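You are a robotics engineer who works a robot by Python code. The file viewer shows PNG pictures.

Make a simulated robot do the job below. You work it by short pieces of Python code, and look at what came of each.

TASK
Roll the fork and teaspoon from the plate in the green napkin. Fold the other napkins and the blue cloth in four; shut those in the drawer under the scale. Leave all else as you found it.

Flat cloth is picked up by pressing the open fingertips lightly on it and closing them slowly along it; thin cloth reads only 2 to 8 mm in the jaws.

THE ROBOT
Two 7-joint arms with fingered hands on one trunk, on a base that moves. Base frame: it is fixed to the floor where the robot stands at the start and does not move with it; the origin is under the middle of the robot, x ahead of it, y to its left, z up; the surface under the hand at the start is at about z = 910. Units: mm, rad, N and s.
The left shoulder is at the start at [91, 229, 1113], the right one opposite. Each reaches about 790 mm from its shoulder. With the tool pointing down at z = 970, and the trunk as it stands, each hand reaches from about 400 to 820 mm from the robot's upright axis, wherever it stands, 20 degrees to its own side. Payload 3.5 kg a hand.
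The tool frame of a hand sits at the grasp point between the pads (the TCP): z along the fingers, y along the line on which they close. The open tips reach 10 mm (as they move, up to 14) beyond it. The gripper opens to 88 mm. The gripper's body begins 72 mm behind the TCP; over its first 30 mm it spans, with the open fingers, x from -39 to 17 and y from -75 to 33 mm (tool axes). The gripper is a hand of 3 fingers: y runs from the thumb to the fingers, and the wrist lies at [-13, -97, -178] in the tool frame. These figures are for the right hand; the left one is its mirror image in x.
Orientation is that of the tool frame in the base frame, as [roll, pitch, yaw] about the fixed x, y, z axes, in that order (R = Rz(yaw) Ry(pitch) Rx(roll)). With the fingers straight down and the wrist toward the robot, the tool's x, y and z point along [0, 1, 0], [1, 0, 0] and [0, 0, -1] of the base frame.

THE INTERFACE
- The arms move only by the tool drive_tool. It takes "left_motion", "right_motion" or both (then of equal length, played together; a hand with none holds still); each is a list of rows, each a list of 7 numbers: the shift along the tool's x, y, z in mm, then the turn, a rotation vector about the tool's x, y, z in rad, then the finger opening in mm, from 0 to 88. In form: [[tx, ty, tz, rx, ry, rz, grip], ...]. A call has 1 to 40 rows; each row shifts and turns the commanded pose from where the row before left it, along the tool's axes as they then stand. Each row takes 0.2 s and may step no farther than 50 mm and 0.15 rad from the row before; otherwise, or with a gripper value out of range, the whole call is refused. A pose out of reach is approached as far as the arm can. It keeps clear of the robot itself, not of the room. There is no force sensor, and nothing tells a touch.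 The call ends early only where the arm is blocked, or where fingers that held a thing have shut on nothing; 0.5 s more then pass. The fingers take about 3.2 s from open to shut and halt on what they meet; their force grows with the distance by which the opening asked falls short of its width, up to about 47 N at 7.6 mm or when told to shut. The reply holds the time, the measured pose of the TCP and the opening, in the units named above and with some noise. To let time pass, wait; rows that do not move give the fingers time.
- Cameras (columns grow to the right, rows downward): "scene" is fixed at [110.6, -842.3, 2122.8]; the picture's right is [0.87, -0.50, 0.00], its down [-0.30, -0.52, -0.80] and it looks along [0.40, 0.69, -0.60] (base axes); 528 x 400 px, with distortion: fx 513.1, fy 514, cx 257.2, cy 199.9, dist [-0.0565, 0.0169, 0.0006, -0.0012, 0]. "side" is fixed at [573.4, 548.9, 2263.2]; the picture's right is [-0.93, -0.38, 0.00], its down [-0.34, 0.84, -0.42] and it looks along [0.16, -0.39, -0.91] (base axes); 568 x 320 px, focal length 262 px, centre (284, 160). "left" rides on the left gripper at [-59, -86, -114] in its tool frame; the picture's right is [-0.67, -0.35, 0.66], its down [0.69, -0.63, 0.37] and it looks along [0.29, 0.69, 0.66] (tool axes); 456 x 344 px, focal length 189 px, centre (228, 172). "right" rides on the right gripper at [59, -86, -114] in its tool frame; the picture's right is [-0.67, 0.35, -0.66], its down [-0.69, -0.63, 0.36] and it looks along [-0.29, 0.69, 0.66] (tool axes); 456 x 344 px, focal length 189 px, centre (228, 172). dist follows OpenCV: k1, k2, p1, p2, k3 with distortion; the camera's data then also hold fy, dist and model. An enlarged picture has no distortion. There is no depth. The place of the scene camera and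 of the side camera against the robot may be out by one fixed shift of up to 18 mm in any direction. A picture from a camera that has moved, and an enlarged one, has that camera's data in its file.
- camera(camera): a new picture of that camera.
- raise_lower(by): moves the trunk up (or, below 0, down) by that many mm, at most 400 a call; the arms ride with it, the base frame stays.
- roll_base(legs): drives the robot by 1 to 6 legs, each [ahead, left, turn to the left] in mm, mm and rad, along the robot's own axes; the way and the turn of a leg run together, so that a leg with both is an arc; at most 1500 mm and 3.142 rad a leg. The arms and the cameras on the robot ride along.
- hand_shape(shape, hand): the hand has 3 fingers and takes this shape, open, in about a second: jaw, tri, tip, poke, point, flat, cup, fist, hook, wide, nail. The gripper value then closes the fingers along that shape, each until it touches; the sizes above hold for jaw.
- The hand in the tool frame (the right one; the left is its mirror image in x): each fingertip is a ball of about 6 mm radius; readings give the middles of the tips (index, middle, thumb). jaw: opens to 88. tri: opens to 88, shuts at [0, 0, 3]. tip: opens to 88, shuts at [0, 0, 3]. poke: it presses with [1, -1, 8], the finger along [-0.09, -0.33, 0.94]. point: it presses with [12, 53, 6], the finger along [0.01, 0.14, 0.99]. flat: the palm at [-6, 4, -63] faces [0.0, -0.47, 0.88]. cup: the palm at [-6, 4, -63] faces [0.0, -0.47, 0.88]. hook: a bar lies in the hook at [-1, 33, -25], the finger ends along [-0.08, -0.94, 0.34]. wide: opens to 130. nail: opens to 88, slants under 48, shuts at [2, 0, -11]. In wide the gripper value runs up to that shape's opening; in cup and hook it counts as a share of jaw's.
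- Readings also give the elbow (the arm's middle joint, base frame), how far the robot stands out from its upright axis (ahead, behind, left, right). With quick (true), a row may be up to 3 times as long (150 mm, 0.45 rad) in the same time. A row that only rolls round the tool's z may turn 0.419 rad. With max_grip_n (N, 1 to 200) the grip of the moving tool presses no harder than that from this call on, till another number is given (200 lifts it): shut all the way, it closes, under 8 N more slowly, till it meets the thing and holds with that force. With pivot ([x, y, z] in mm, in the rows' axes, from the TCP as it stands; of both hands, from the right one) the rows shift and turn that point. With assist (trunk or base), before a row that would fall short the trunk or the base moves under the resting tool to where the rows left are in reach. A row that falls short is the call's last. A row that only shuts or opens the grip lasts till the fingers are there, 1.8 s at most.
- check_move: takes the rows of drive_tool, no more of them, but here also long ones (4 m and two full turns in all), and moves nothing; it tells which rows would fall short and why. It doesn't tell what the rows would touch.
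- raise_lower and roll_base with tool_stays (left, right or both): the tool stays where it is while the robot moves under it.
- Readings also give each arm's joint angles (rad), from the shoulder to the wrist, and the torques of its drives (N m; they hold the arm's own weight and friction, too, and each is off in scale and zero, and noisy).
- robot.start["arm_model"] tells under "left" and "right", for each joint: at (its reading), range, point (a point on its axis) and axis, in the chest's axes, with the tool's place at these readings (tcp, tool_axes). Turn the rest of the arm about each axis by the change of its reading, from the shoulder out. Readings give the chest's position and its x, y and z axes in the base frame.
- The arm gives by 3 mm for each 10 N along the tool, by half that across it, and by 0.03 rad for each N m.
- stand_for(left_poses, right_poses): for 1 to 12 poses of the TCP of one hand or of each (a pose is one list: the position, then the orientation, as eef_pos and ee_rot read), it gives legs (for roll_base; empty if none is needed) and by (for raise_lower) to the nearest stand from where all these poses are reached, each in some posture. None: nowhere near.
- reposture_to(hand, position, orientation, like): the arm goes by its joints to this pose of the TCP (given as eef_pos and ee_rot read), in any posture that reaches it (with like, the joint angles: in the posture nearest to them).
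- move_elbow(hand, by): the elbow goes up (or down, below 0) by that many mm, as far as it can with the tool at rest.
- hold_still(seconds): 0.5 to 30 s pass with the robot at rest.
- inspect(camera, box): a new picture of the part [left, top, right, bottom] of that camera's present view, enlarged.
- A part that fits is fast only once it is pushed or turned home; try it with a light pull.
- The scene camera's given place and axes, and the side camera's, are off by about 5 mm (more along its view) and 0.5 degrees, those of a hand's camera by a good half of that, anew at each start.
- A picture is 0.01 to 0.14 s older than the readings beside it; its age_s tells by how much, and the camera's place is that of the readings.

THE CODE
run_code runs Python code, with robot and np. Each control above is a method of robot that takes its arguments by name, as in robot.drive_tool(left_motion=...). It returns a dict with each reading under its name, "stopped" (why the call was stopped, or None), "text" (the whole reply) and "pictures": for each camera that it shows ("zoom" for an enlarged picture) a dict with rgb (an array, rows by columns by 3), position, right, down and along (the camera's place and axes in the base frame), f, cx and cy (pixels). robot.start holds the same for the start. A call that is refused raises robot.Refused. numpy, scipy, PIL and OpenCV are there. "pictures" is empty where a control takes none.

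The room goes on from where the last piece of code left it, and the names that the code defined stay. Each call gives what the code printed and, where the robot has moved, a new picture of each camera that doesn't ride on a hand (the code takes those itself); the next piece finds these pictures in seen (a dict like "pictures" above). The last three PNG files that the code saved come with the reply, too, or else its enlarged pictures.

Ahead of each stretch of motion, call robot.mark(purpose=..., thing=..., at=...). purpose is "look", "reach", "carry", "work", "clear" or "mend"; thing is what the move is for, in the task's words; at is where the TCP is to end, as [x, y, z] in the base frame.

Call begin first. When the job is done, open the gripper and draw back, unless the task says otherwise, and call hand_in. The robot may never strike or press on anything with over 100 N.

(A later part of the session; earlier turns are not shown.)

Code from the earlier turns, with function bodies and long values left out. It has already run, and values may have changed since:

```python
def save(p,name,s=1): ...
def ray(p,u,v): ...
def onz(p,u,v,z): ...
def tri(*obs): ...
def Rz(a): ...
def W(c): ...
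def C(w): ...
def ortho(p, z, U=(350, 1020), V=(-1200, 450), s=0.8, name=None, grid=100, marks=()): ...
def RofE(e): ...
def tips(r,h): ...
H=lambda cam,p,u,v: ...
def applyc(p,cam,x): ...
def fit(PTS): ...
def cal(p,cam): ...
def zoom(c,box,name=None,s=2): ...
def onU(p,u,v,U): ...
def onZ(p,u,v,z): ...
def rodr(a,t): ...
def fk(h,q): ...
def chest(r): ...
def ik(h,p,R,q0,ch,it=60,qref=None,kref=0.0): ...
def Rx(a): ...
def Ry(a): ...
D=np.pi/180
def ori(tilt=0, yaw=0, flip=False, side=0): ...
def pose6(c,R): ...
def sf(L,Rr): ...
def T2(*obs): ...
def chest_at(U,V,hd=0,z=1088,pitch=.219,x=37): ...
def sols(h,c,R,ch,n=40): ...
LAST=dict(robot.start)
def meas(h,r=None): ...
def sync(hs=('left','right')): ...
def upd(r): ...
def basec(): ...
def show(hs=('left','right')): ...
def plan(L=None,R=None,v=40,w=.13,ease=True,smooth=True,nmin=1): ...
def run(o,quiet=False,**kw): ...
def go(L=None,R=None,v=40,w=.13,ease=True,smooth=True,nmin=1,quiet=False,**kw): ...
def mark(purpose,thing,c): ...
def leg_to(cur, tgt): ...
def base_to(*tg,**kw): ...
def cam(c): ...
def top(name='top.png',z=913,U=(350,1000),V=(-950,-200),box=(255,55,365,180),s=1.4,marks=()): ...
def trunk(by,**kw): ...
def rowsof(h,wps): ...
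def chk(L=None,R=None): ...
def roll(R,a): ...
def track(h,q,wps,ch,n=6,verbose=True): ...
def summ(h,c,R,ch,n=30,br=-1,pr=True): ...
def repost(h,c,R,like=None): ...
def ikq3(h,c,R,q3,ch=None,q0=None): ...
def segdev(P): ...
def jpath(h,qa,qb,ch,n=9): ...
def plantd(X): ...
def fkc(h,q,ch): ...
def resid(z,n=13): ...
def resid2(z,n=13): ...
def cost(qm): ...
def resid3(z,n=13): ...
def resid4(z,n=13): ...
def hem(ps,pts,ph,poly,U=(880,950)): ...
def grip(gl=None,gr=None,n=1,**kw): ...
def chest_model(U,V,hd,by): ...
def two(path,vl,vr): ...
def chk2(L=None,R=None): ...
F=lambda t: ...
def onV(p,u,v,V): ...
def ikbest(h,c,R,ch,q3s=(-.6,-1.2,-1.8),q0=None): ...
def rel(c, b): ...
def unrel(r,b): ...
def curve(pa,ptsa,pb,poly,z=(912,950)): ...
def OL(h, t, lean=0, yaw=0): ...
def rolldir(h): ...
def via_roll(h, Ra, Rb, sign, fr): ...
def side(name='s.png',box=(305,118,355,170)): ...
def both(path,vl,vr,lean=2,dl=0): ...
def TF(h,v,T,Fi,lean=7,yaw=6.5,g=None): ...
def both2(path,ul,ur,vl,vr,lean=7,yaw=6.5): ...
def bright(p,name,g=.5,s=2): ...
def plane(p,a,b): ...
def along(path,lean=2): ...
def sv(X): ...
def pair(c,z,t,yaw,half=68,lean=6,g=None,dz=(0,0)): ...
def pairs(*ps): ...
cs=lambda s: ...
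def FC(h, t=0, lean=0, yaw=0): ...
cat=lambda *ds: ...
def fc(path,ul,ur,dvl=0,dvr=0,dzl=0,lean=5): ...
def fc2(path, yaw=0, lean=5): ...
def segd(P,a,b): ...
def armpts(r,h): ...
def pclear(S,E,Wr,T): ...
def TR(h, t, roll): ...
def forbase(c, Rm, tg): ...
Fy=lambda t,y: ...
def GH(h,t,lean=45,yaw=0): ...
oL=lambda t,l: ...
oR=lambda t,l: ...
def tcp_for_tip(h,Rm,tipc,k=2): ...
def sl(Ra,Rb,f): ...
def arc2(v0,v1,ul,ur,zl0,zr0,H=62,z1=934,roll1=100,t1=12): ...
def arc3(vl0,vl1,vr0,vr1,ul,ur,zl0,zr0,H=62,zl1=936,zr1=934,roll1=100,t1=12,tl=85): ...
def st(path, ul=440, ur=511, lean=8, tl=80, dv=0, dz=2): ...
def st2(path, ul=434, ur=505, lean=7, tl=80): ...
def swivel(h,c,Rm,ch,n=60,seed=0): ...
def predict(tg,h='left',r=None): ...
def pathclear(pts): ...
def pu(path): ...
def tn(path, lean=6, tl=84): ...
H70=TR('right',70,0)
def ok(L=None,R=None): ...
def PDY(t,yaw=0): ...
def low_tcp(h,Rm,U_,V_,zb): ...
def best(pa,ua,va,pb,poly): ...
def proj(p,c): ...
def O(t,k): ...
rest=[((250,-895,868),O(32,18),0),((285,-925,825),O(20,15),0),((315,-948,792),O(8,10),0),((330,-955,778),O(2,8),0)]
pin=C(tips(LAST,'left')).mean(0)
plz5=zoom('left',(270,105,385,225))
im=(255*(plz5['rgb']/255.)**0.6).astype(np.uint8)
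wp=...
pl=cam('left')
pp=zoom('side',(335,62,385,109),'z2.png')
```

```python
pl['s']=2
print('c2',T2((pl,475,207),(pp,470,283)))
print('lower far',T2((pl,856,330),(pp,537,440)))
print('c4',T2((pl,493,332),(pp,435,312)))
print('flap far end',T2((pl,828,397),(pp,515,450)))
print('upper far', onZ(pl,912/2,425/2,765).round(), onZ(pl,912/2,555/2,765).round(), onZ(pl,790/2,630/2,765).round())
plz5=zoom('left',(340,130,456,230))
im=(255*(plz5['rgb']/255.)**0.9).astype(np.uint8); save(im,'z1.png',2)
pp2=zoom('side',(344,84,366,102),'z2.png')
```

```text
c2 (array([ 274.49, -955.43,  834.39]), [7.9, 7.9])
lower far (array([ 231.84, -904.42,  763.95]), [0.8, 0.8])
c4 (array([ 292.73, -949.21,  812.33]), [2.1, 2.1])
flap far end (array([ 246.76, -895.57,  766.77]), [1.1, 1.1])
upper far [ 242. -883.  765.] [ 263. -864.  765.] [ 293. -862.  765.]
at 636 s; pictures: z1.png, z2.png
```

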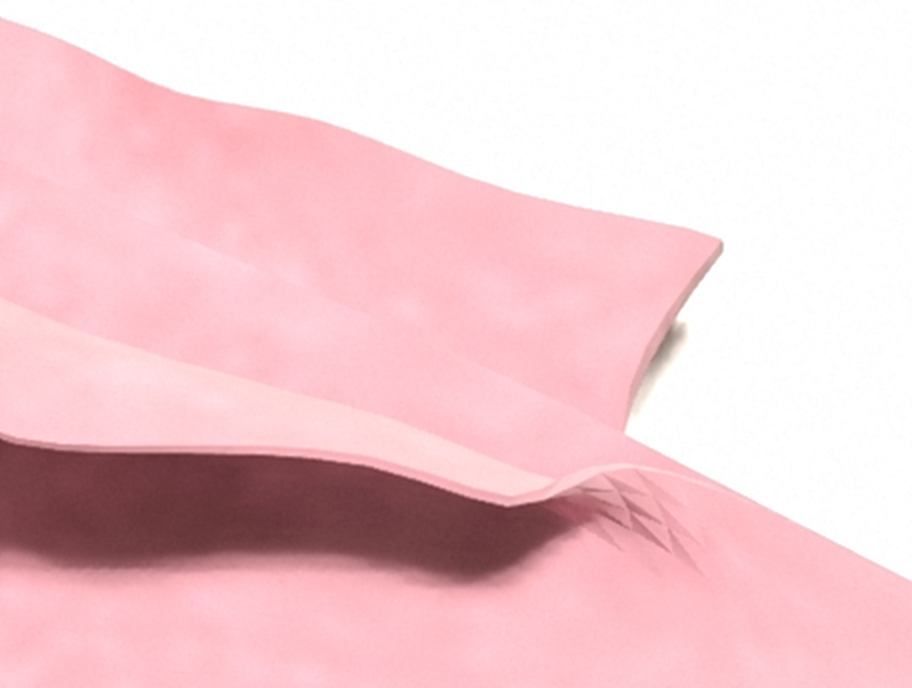

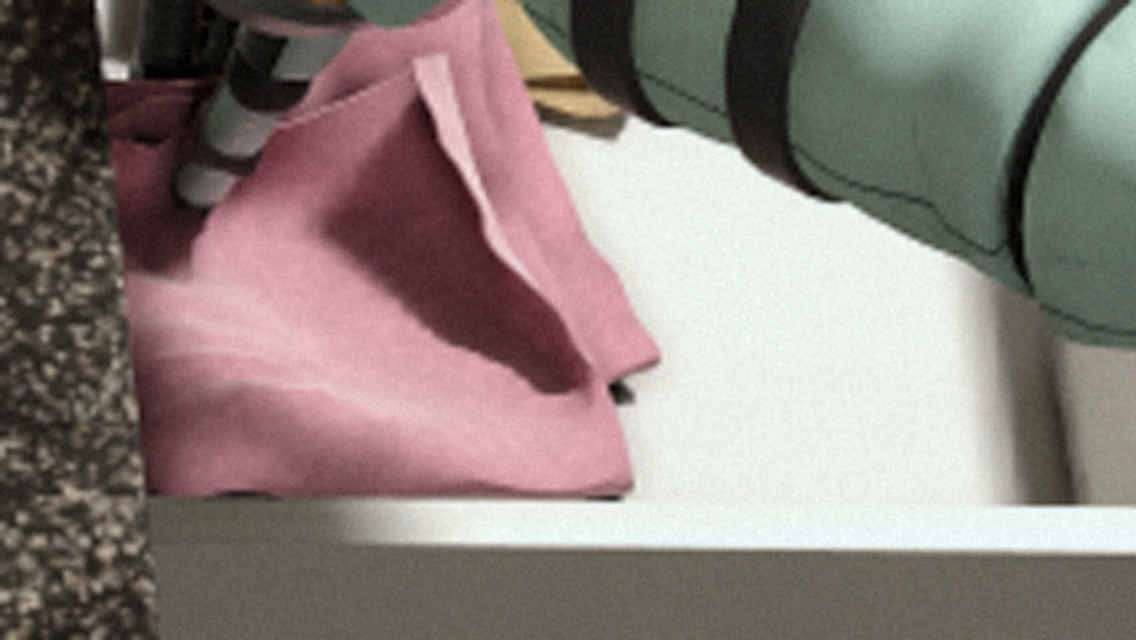

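```python
pin=C(tips(LAST,'left')).mean(0); print(pin.round())
lf=np.array([232,-904,764.])
for n,(u,v) in (('c2',(475,207)),('c3',(510,245)),('c4',(493,332)),('c4fold',(522,291))):
    o,d=ray(pl,u/2,v/2); o=C(o); d=C(d); d/=np.linalg.norm(d)
    print(n,' '.join('%s/%d/%d'%((o+d*t).round().astype(int),np.linalg.norm(o+d*t-pin),np.linalg.norm(o+d*t-lf)) for t in (110,125,140,155,170,185)))
pp2s=pp2
print('c4',T2((pl,493,332),(pp2,413,60)),T2((pl,522,291),(pp2,445,55)))
for q in ((495,0),(520,100),(590,245),(660,360),(635,487)): print(q,onZ(pp2,q[0]/2,q[1]/2,765).round(),onZ(pp2,q[0]/2,q[1]/2,790).round())
```

```text
[ 334. -956.  774.]
c2 [ 271 -974  828]/85/102 [ 272 -985  819]/82/105 [ 272 -997  809]/82/110 [  273 -1008   800]/84/117 [  274 -1020   790]/89/125 [  274 -1031   780]/96/135
c3 [ 273 -964  818]/76/90 [ 273 -974  807]/71/92 [ 274 -984  796]/70/96 [ 275 -995  785]/71/102 [  276 -1005   774]/76/110 [  276 -1015   763]/83/119
c4 [ 294 -952  812]/56/91 [ 297 -960  800]/46/93 [ 301 -969  789]/39/97 [ 304 -978  777]/37/103 [ 308 -986  765]/41/111 [ 312 -995  753]/49/121
c4fold [ 280 -955  811]/66/84 [ 281 -964  799]/59/85 [ 283 -973  788]/55/88 [ 285 -982  776]/56/94 [ 287 -991  764]/60/102 [  288 -1000   752]/67/111
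c4 (array([ 293.  , -949.9 ,  811.68]), [1.9, 1.9]) (array([ 281.29, -963.97,  796.75]), [1.6, 1.6])
(495, 0) [  259. -1005.   765.] [ 267. -983.  790.]
(520, 100) [ 256. -977.  765.] [ 264. -955.  790.]
(590, 245) [ 244. -936.  765.] [ 252. -915.  790.]
(660, 360) [ 232. -904.  765.] [ 240. -884.  790.]
(635, 487) [ 241. -869.  765.] [ 249. -850.  790.]
at 636 s; pictures: none, as the robot has not moved
```

```python
mark('clear','pink napkin',(320,-975,812))
go(L=[((329,-960,776),O(3,4),34)],nmin=4)
go(L=[((326,-972,783),O(4,2),34),((320,-975,812),O(6,2),34)],v=12)
pl=cam('left'); save(pl,'l.png',2)
pp=zoom('side',(340,72,372,104),'z2.png')
print(C(tips(LAST,'left')).round())
```

```text
t 637.8 stopped None base [-166.1  -839.13    0.  ] chest [-166.24 -842.29 1192.9 ] pitch 0.095
  left [ 330.43 -958.98  774.9 ] off [ 1.43  1.02 -1.1 ] ang 0.007 g 34.5 q [ 1.27  0.06 -1.42  0.74  1.96 -0.85 -0.66] elb [ 155. -674. 1072.]
t 639.3 stopped None base [-166.1  -839.13    0.  ] chest [-166.08 -842.14 1192.8 ] pitch 0.095
  left [ 320.51 -973.59  811.5 ] off [ 0.51  1.41 -0.5 ] ang 0.004 g 34.5 q [ 1.35  0.16 -1.5   0.98  1.87 -0.74 -0.47] elb [ 170. -653. 1097.]
[[ 316. -996.  807.]
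 [ 329. -997.  809.]
 [ 321. -949.  809.]]
at 639 s; pictures: scene, side, l.png, z2.png
```

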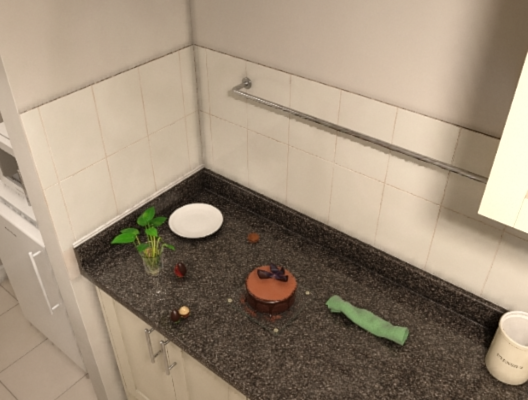

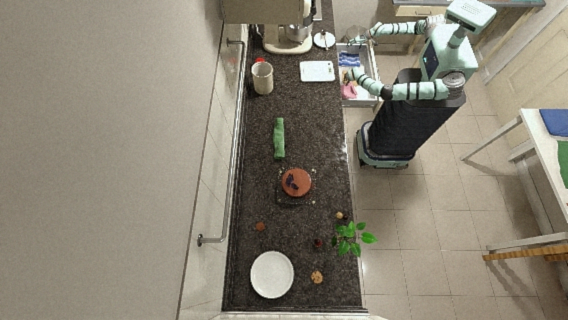

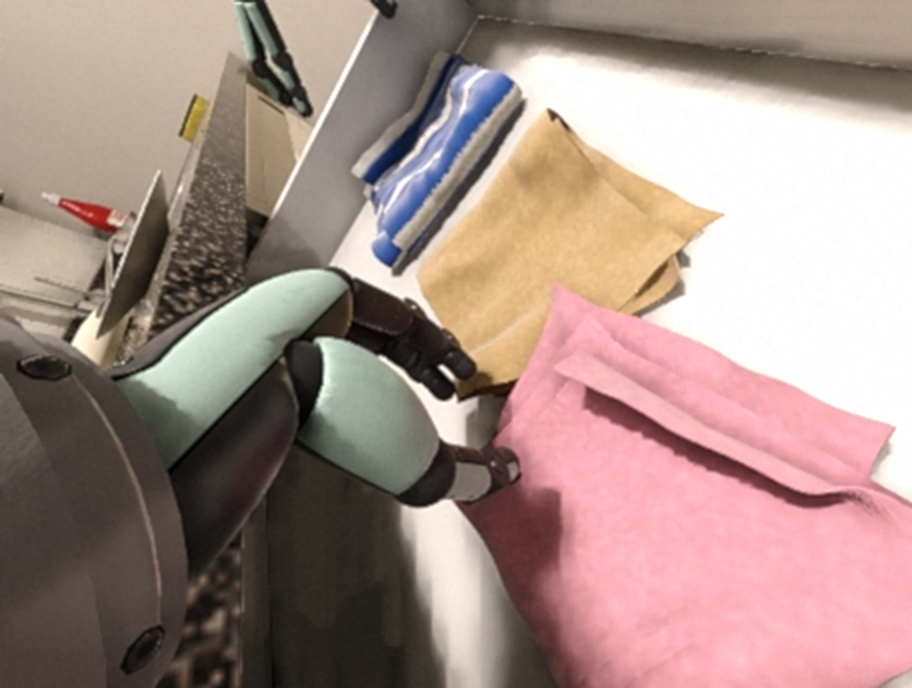

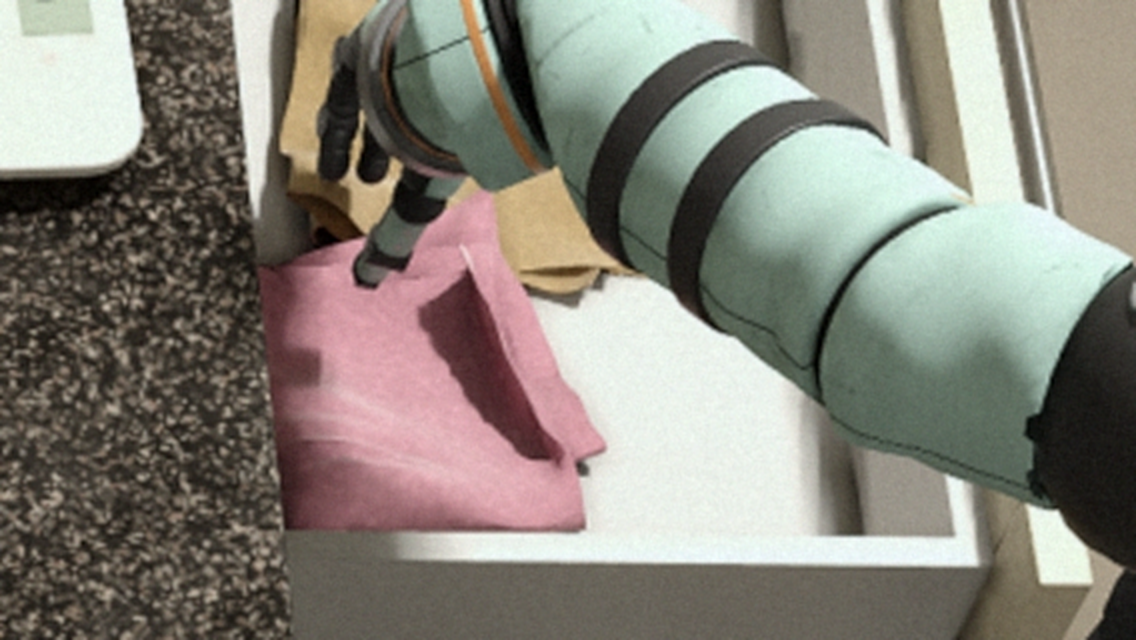

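```python
pl['s']=2
print('c2',T2((pl,555,285),(pp,490,190)))
print('c4',T2((pl,555,368),(pp,463,245)))
print('c4fold',onZ(pl,578/2,350/2,778).round())
print('mid',best(pl,700,448,pp,[(463,245),(485,305),(515,370),(560,450)]))
print('lower far',T2((pl,895,428),(pp,606,448)))
print('flap far',T2((pl,830,495),(pp,555,435)))
plz5=zoom('left',(255,130,456,280),'z1.png')
```

```text
c2 (array([  266.3 , -1009.03,   780.04]), [2.3, 2.3])
c4 (array([ 285.02, -965.64,  799.95]), [1.9, 1.9])
c4fold [ 279. -980.  778.]
mid (0.3, array([ 269.7 , -920.25,  790.39]), array([510.26, 359.74]))
lower far (array([ 232.48, -901.72,  766.35]), [0.2, 0.2])
flap far (array([ 255.  , -896.1 ,  780.47]), [0.8, 0.8])
at 639 s; pictures: z1.png
```

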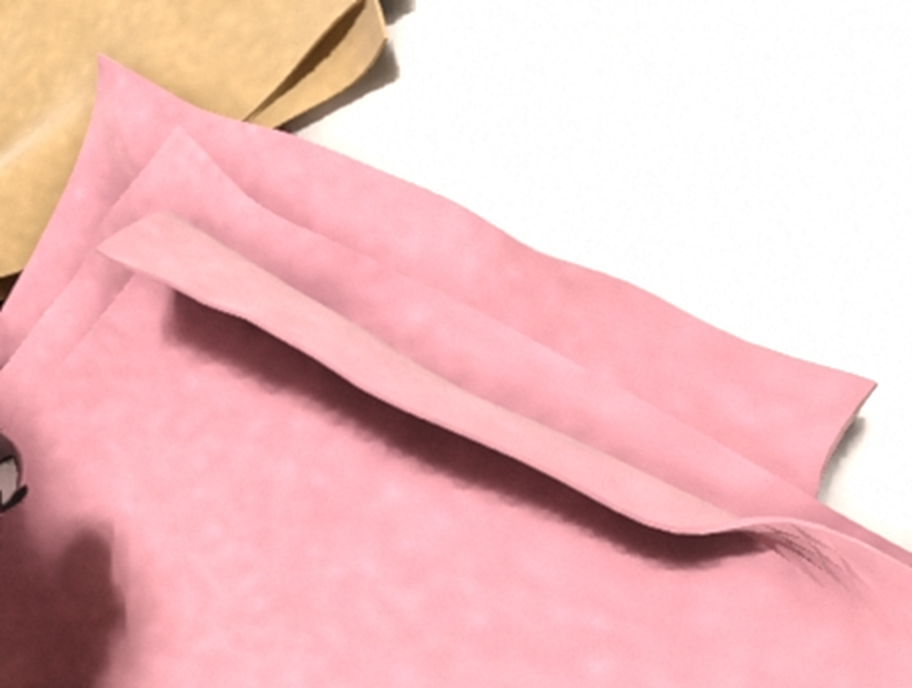

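```python
Rk=TR('left',12,68)
wp=[((312,-936,812),TR('left',10,74),34),((301,-932,794),Rk,34),((280,-940,791),Rk,34),((262,-947,784),Rk,34),((250,-951,774),Rk,34)]
print(ok(L=wp))
mark('work','pink napkin',(250,-951,774))
go(L=wp,v=12,w=.1)
print(C(tips(LAST,'left')).round())
pl=cam('left'); save(pl,'l0.png',2)
mark('clear','pink napkin',(246,-945,830))
go(L=[((248,-951,795),Rk,34),((246,-945,830),TR('left',14,66),34)],v=18)
pl=cam('left'); save(pl,'l.png',2)
pp=zoom('side',(340,72,372,104),'z2.png')
```

```text
True
t 642.4 stopped None base [-166.1  -839.13    0.  ] chest [-166.64 -841.92 1193.2 ] pitch 0.094
  left [ 251.12 -950.37  773.8 ] off [ 1.12  0.63 -0.2 ] ang 0.005 g 34.5 q [ 1.11  0.31 -1.52  1.51  0.66 -0.81  0.8 ] elb [ 146. -587. 1041.]
[[ 255. -973.  772.]
 [ 267. -969.  775.]
 [ 243. -928.  769.]]
t 643.8 stopped None base [-166.1  -839.13    0.  ] chest [-166.51 -841.86 1192.4 ] pitch 0.095
  left [ 246.99 -944.38  829.5 ] off [ 0.99  0.62 -0.5 ] ang 0.004 g 34.5 q [ 1.16  0.39 -1.47  1.72  0.7  -1.    0.93] elb [ 157. -569. 1062.]
at 644 s; pictures: scene, side, l0.png, l.png, z2.png
```

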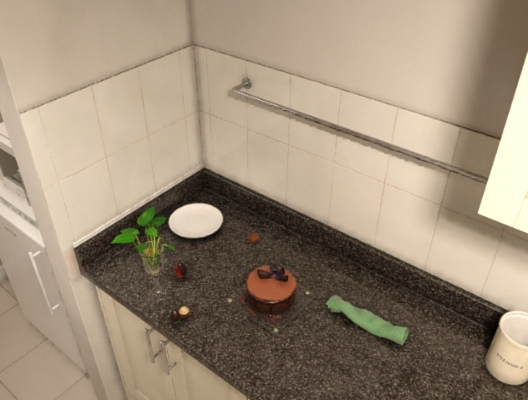

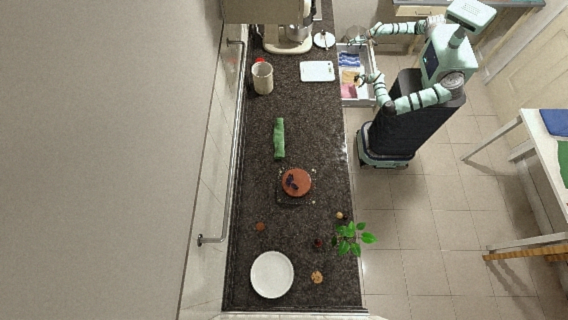

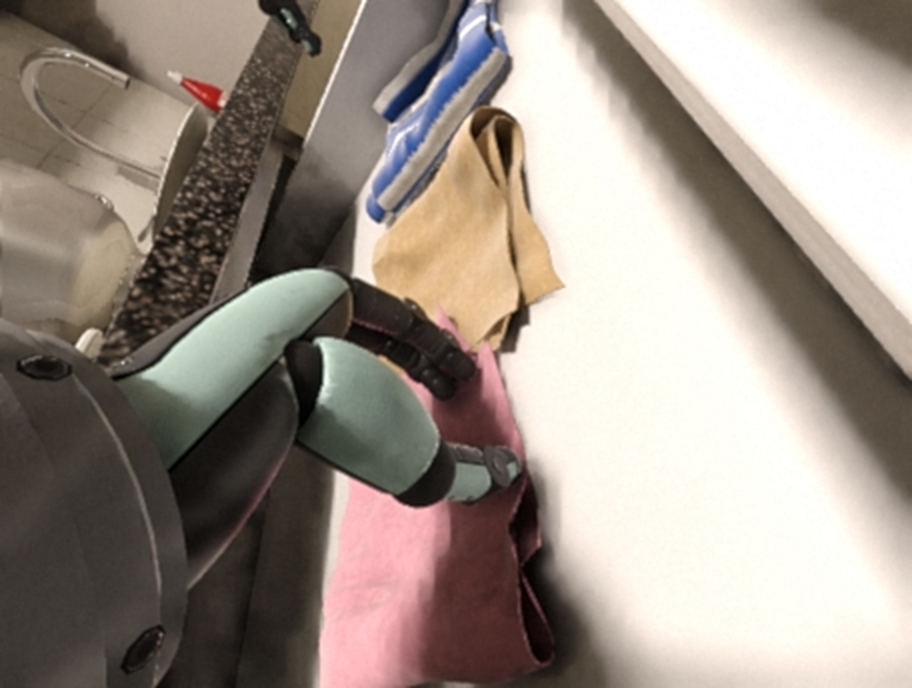

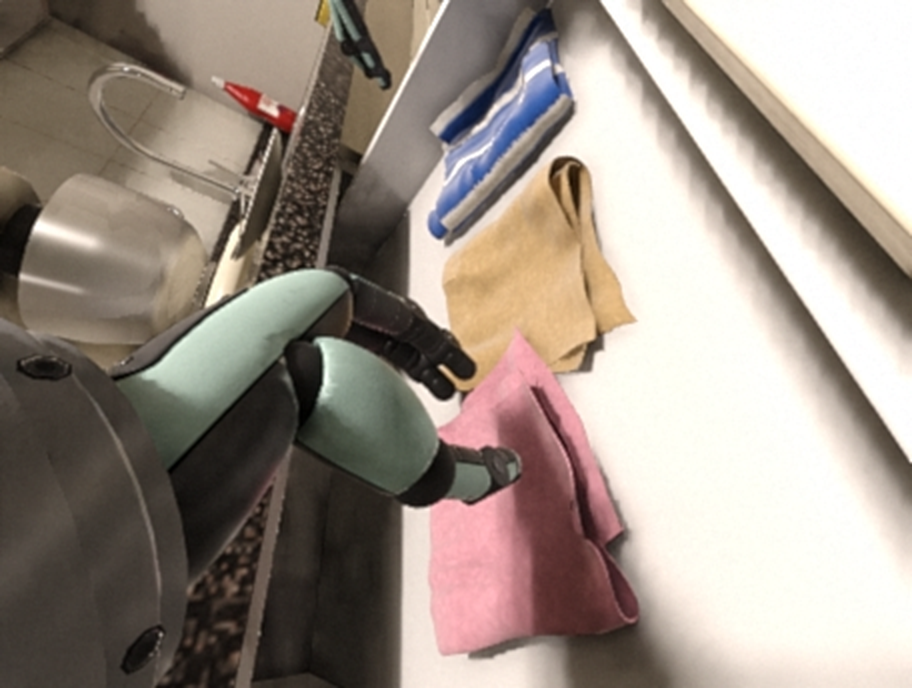

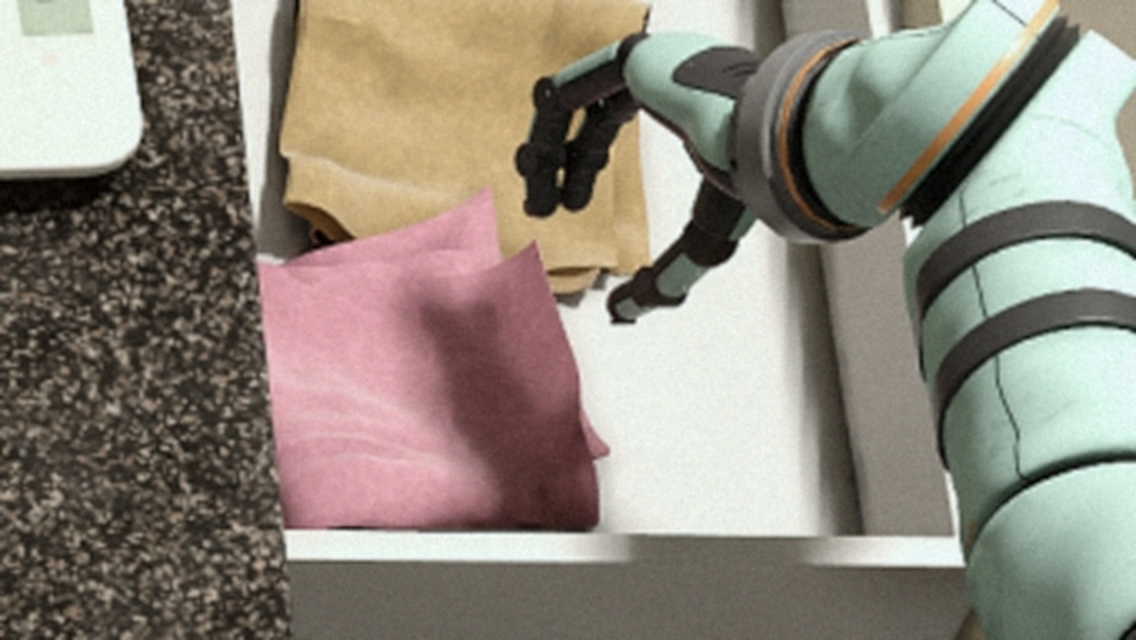

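```python
a1=zoom('left',(275,235,335,325),'z1.png')
a2=zoom('left',(200,0,330,200),'z2.png')
pl['s']=2
ortho(pl,765,U=(170,420),V=(-1330,-800),s=1.8,name='z3.png',grid=50)
```

```text
at 644 s; pictures: z1.png, z2.png, z3.png
```

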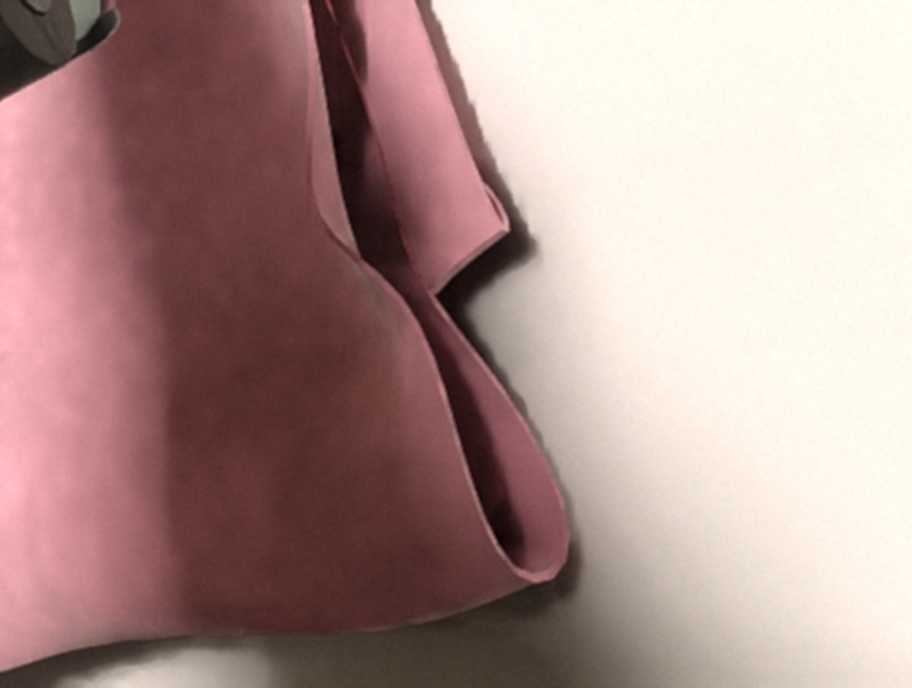

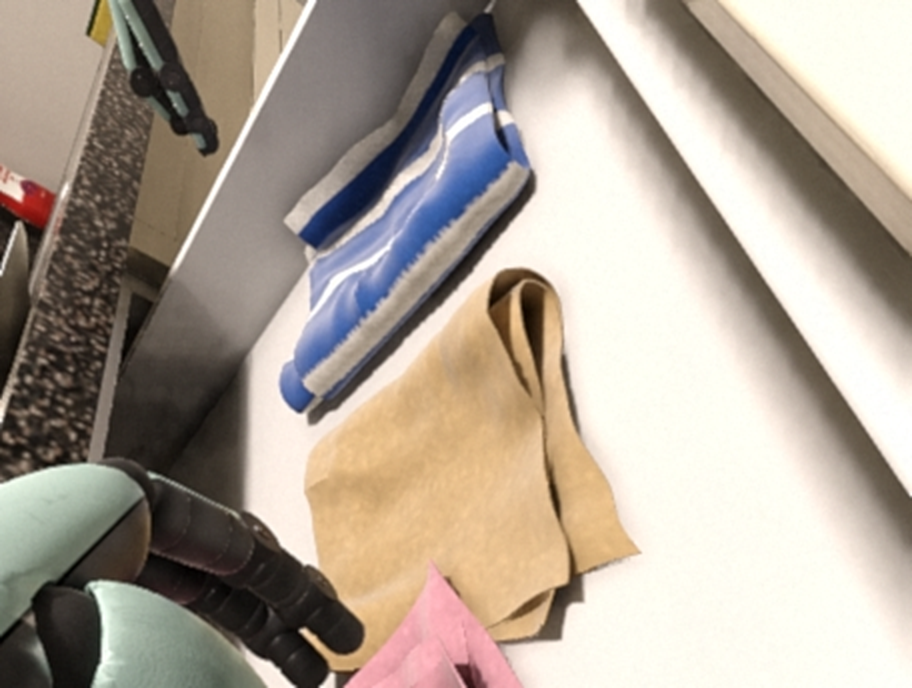

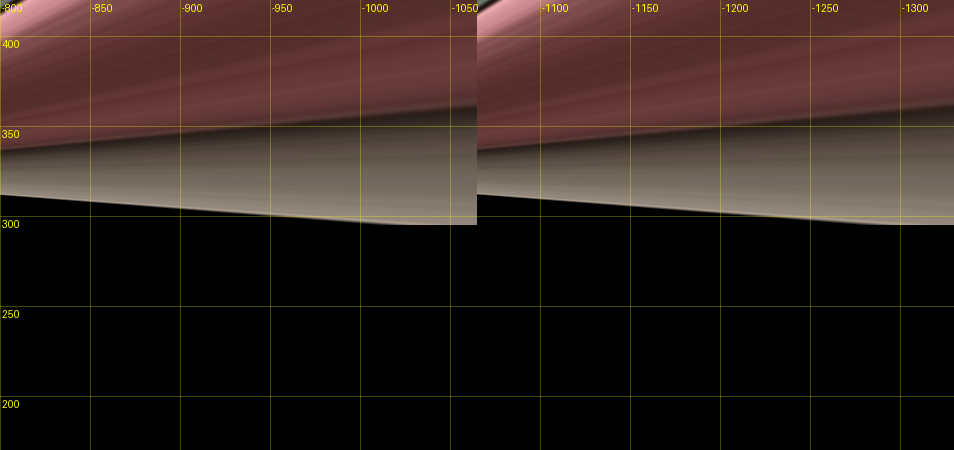

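```python
Lw=[((250,-920,915),TR('left',22,58),50),((275,-780,995),TR('left',34,35),60),((300,-620,1030),TR('left',42,15),60),((305,-540,1035),TR('left',45,8),60)]
Rw=[((200,-1262,925),PDY(38,0),60),((110,-1215,935),PDY(58,0),50),((58,-1165,868),PDY(67,0),50),((56,-1104,796),H70,50)]
print(ok(L=Lw,R=Rw+[]))
print(ok(R=Rw+[((84,-1095,789.5),H70,50),((393,-1095,792.5),H70,50)]))
ps=zoom('side',(325,30,395,115),'z1.png')
print('bar ends',[onZ(ps,u/2,v/2,795).round() for u,v in ((692,254),(721,416))])
```

```text
True
True
bar ends [array([   76., -1163.,   795.]), array([  75., -961.,  795.])]
at 644 s; pictures: scene, side, z1.png
```

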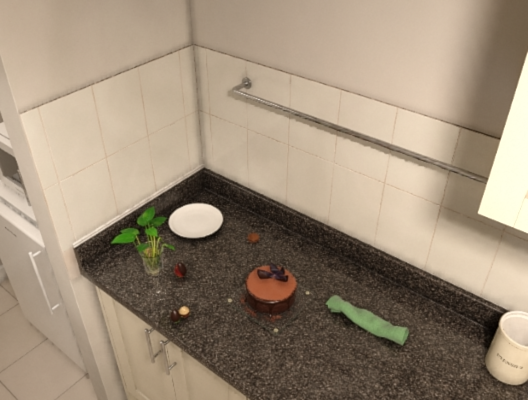

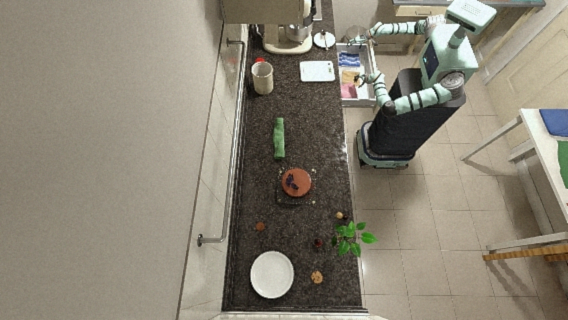

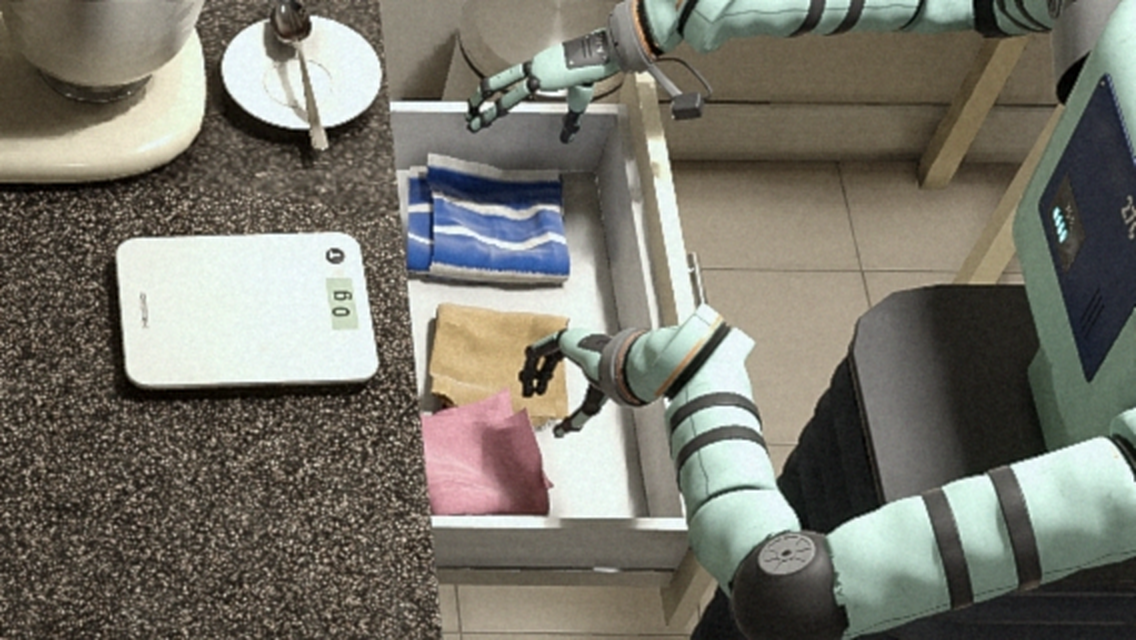

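```python
mark('reach','drawer',(84,-1095,789.5))
go(L=Lw,R=Rw,v=36)
go(R=[((72,-1097,792),H70,50),((84,-1095,790),H70,50)],v=14)
pr=cam('right'); save(pr,'r.png',2)
ps=zoom('side',(325,30,395,115),'z1.png')
```

```text
t 648.4 stopped None base [-166.1  -839.13    0.  ] chest [-168.42 -839.31 1192.9 ] pitch 0.093
  left [ 305.1  -538.51 1034.3 ] off [ 0.1   1.49 -0.7 ] ang 0.002 g 58.0 q [ 0.5   1.62 -0.83  2.4  -0.1  -1.05  2.08] elb [ -57. -305. 1198.]
  right [   55.65 -1105.43   796.7 ] off [-0.35 -1.43  0.7 ] ang 0.004 g 49.6 q [-0.73  0.26 -0.24  1.7  -0.11  1.18 -0.4 ] elb [ -342. -1133.   977.]
t 649.7 stopped None base [-166.1  -839.13    0.  ] chest [-168.29 -839.25 1192.9 ] pitch 0.093
  right [   83.98 -1095.88   790.7 ] off [-0.02 -0.88  0.7 ] ang 0.004 g 49.6 q [-0.66  0.23 -0.25  1.68 -0.09  1.12 -0.4 ] elb [ -324. -1128.   960.]
at 650 s; pictures: scene, side, r.png, z1.png
```

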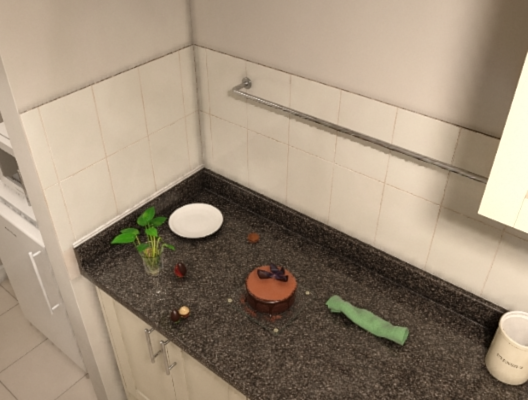

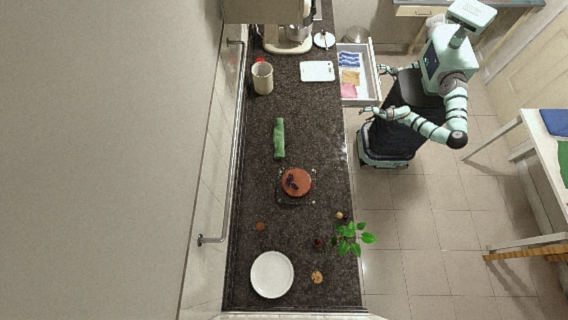

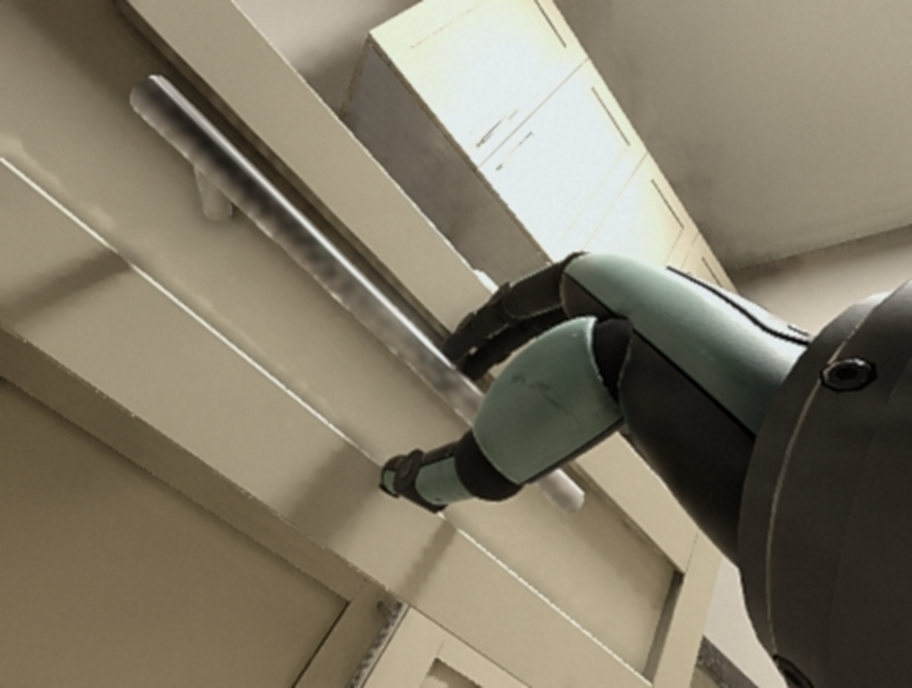

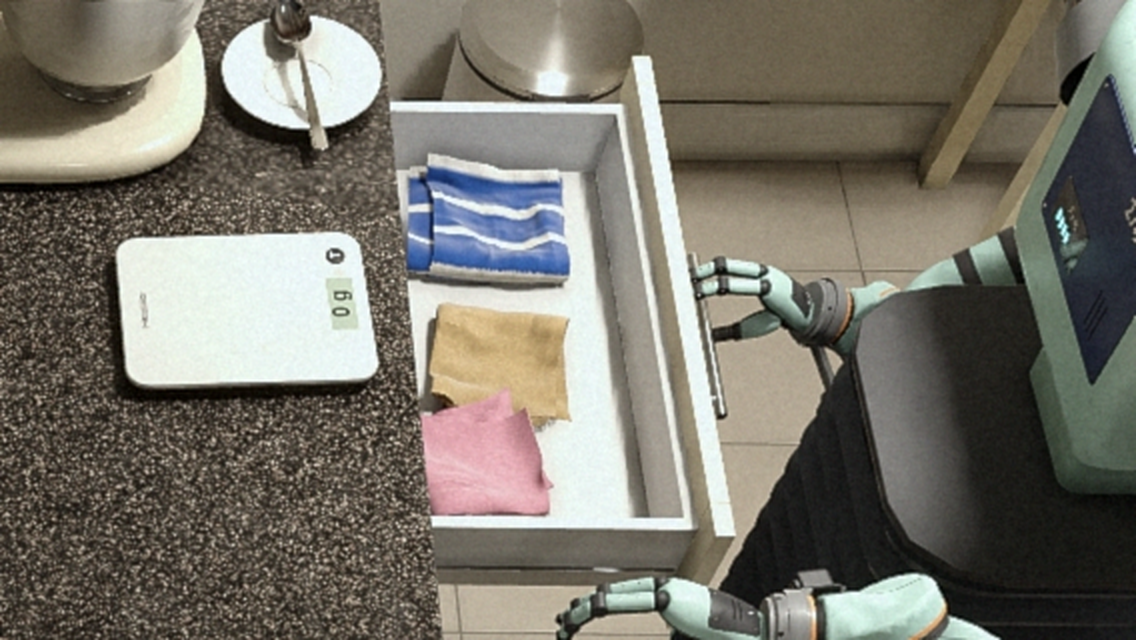

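```python
grip(None,0,n=2,max_grip_n=40)
mark('work','drawer',(394,-1095,792.5))
go(R=[((372,-1095,792.3),H70,0)],v=24)
pr=cam('right'); save(pr,'r0.png',2)
go(R=[((394,-1095,792.5),H70,0)],v=7)
print(C(tips(LAST,'right')).round(1), LAST['right_joint torques'])
pr=cam('right'); save(pr,'r.png',2)
ps=zoom('side',(315,30,385,115),'z1.png')
```

```text
t 652.2 stopped None base [-166.1  -839.13    0.  ] chest [-168.01 -839.36 1192.9 ] pitch 0.093
  right [   84.67 -1096.04   790.5 ] off [ 0.67 -1.04  0.5 ] ang 0.004 g 0.0 q [-0.66  0.23 -0.25  1.68 -0.09  1.12 -0.4 ] elb [ -324. -1128.   960.]
t 655.5 stopped None base [-166.1  -839.13    0.  ] chest [-165.59 -839.21 1192.8 ] pitch 0.096
  right [  372.93 -1094.76   789.1 ] off [ 0.93  0.24 -3.2 ] ang 0.002 g 0.0 q [ 0.14  0.16 -0.1   1.16  0.08  0.79 -0.32] elb [  -84. -1122.   894.]
t 656.8 stopped None base [-166.   -839.16    0.  ] chest [-163.16 -839.29 1192.8 ] pitch 0.098
  right [  399.28 -1094.52   789.1 ] off [ 5.28  0.48 -3.4 ] ang 0.002 g 0.0 q [ 0.22  0.16 -0.09  1.07  0.08  0.81 -0.31] elb [  -57. -1121.   898.]
[[  401.8 -1088.7   788.3]
 [  395.9 -1102.7   783.9]
 [  399.  -1094.4   787.8]] [8.11, 3.26, 2.92, 8.87, 0.23, 2.2, 0.1]
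at 657 s; pictures: scene, side, r0.png, r.png, z1.png
```

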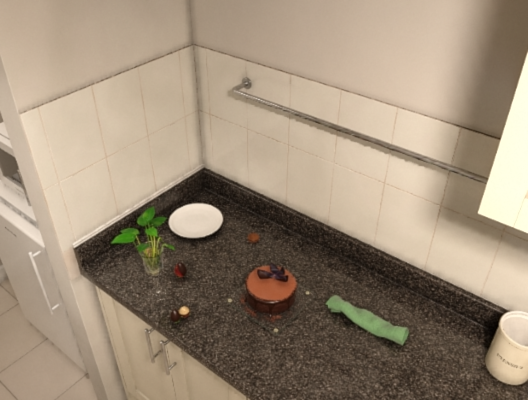

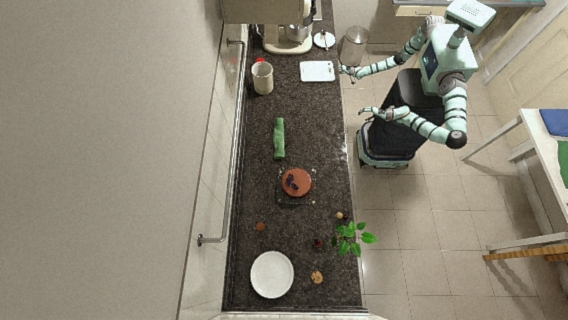

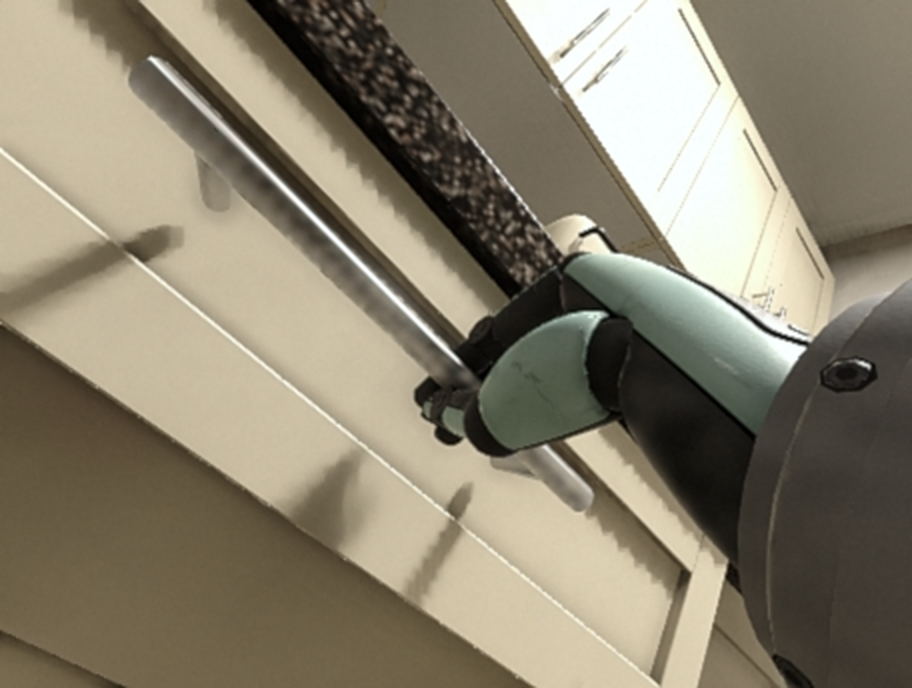

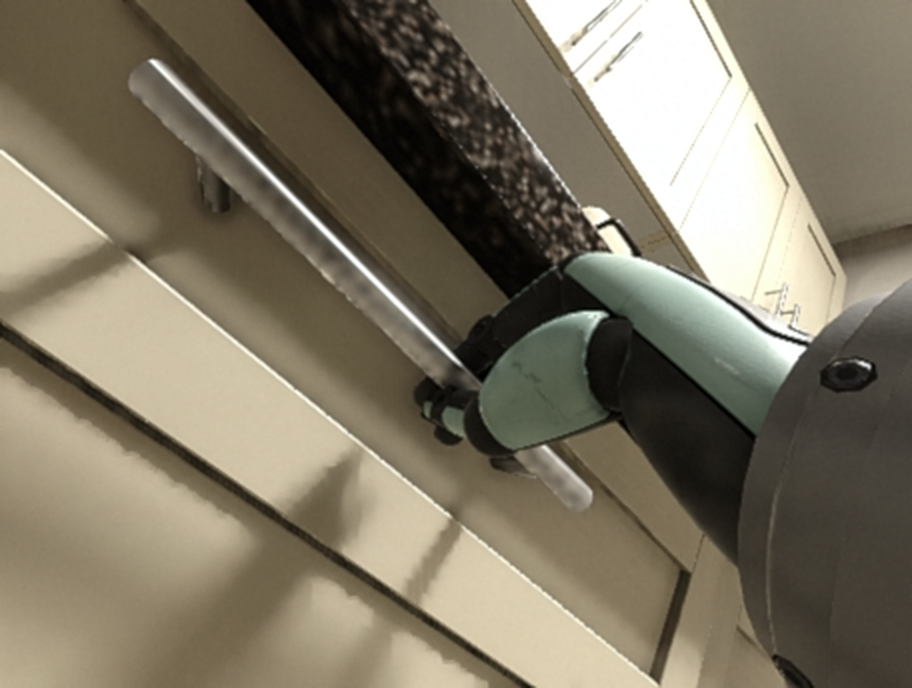

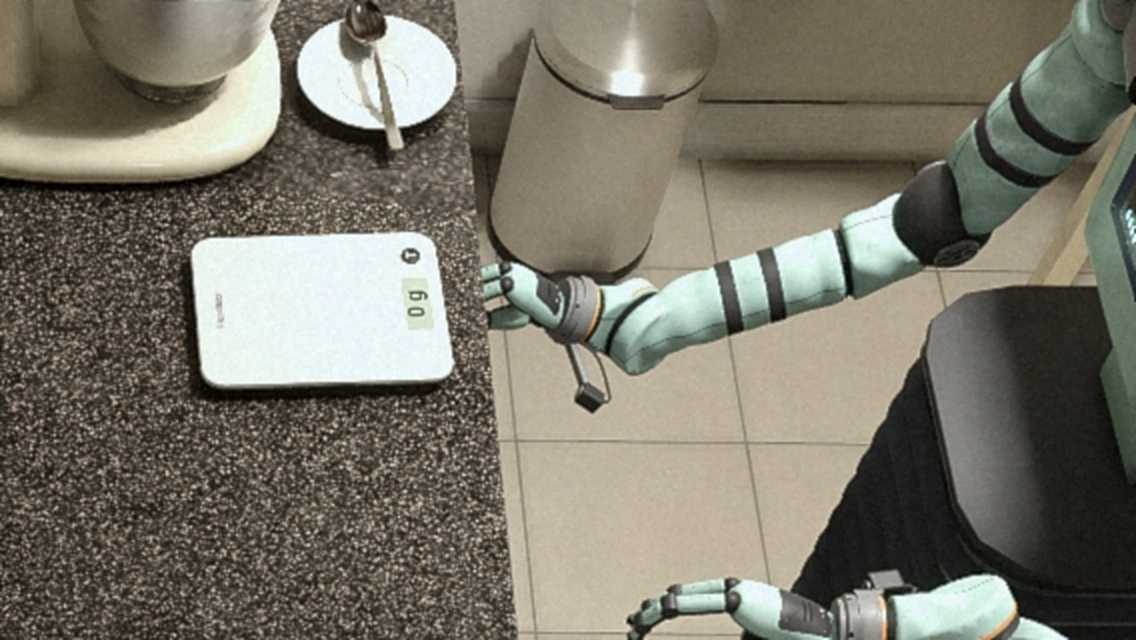

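```python
mark('clear','drawer',(300,-1100,800))
grip(None,50,n=1)
print(C(tips(LAST,'right')).round(1))
pa=cam('right'); save(pa,'r0.png',2); pa['s']=2
go(R=[((360,-1095,793),H70,50),((300,-1100,800),H70,60)],v=24)
pb=cam('right'); save(pb,'r.png',2); pb['s']=2
```

```text
t 658.5 stopped None base [-166.23 -839.18    0.  ] chest [-166.99 -839.21 1192.9 ] pitch 0.094
  right [  394.79 -1095.04   791.8 ] off [ 0.79 -0.04 -0.7 ] ang 0.003 g 49.3 q [ 0.21  0.16 -0.09  1.09  0.08  0.79 -0.31] elb [  -60. -1121.   897.]
[[  407.8 -1090.1   819.5]
 [  408.1 -1104.2   820. ]
 [  385.1 -1095.7   761.3]]
t 659.8 stopped None base [-166.1  -839.13    0.  ] chest [-167.78 -839.33 1192.9 ] pitch 0.094
  right [  300.7  -1100.02   799.5 ] off [ 0.7  -0.02 -0.5 ] ang 0.005 g 58.6 q [-0.1   0.17 -0.12  1.44  0.08  0.74 -0.3 ] elb [ -160. -1128.   893.]
at 660 s; pictures: scene, side, r0.png, r.png
```

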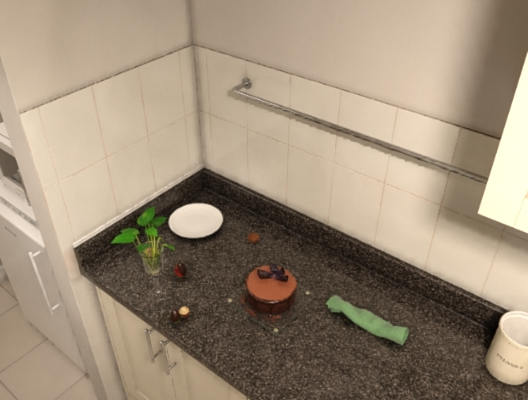

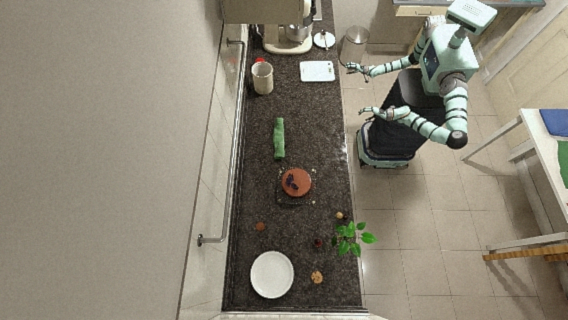

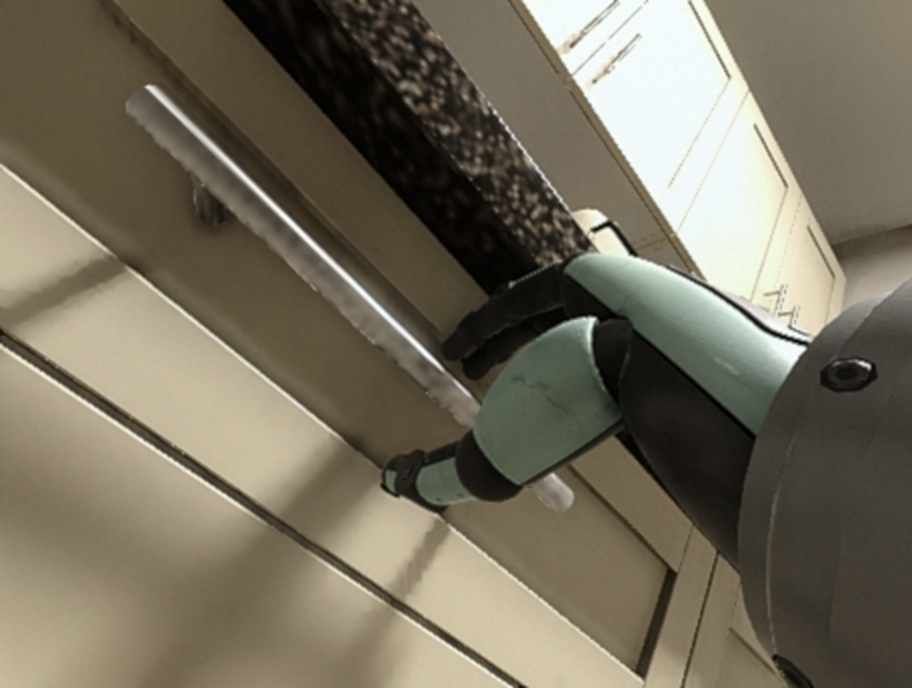

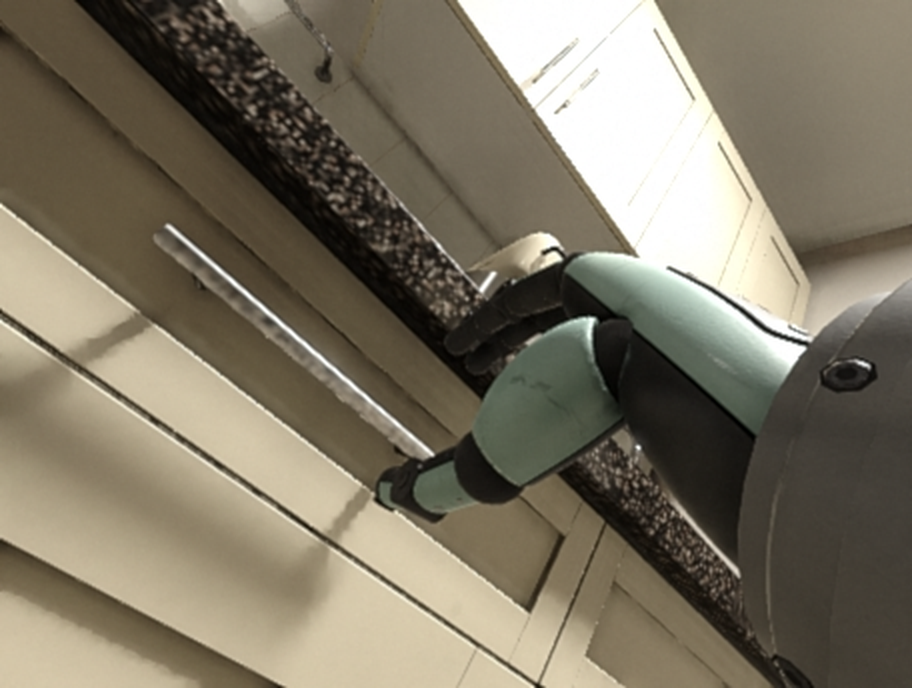

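```python
print('bar end',T2((pa,139,97),(pb,162,236)))
print('recess corner',T2((pa,643,672),(pb,531,609)))
z=zoom('right',(215,245,375,344),'z1.png')
g=zoom('scene',(315,280,425,360),'z2.png')
s=zoom('side',(225,15,400,315),'z3.png')
```

```text
bar end (array([ 376.99, -969.78,  792.37]), [0.2, 0.2])
recess corner (array([  430.83, -1324.21,   766.65]), [0.3, 0.3])
at 660 s; pictures: z1.png, z2.png, z3.png
```

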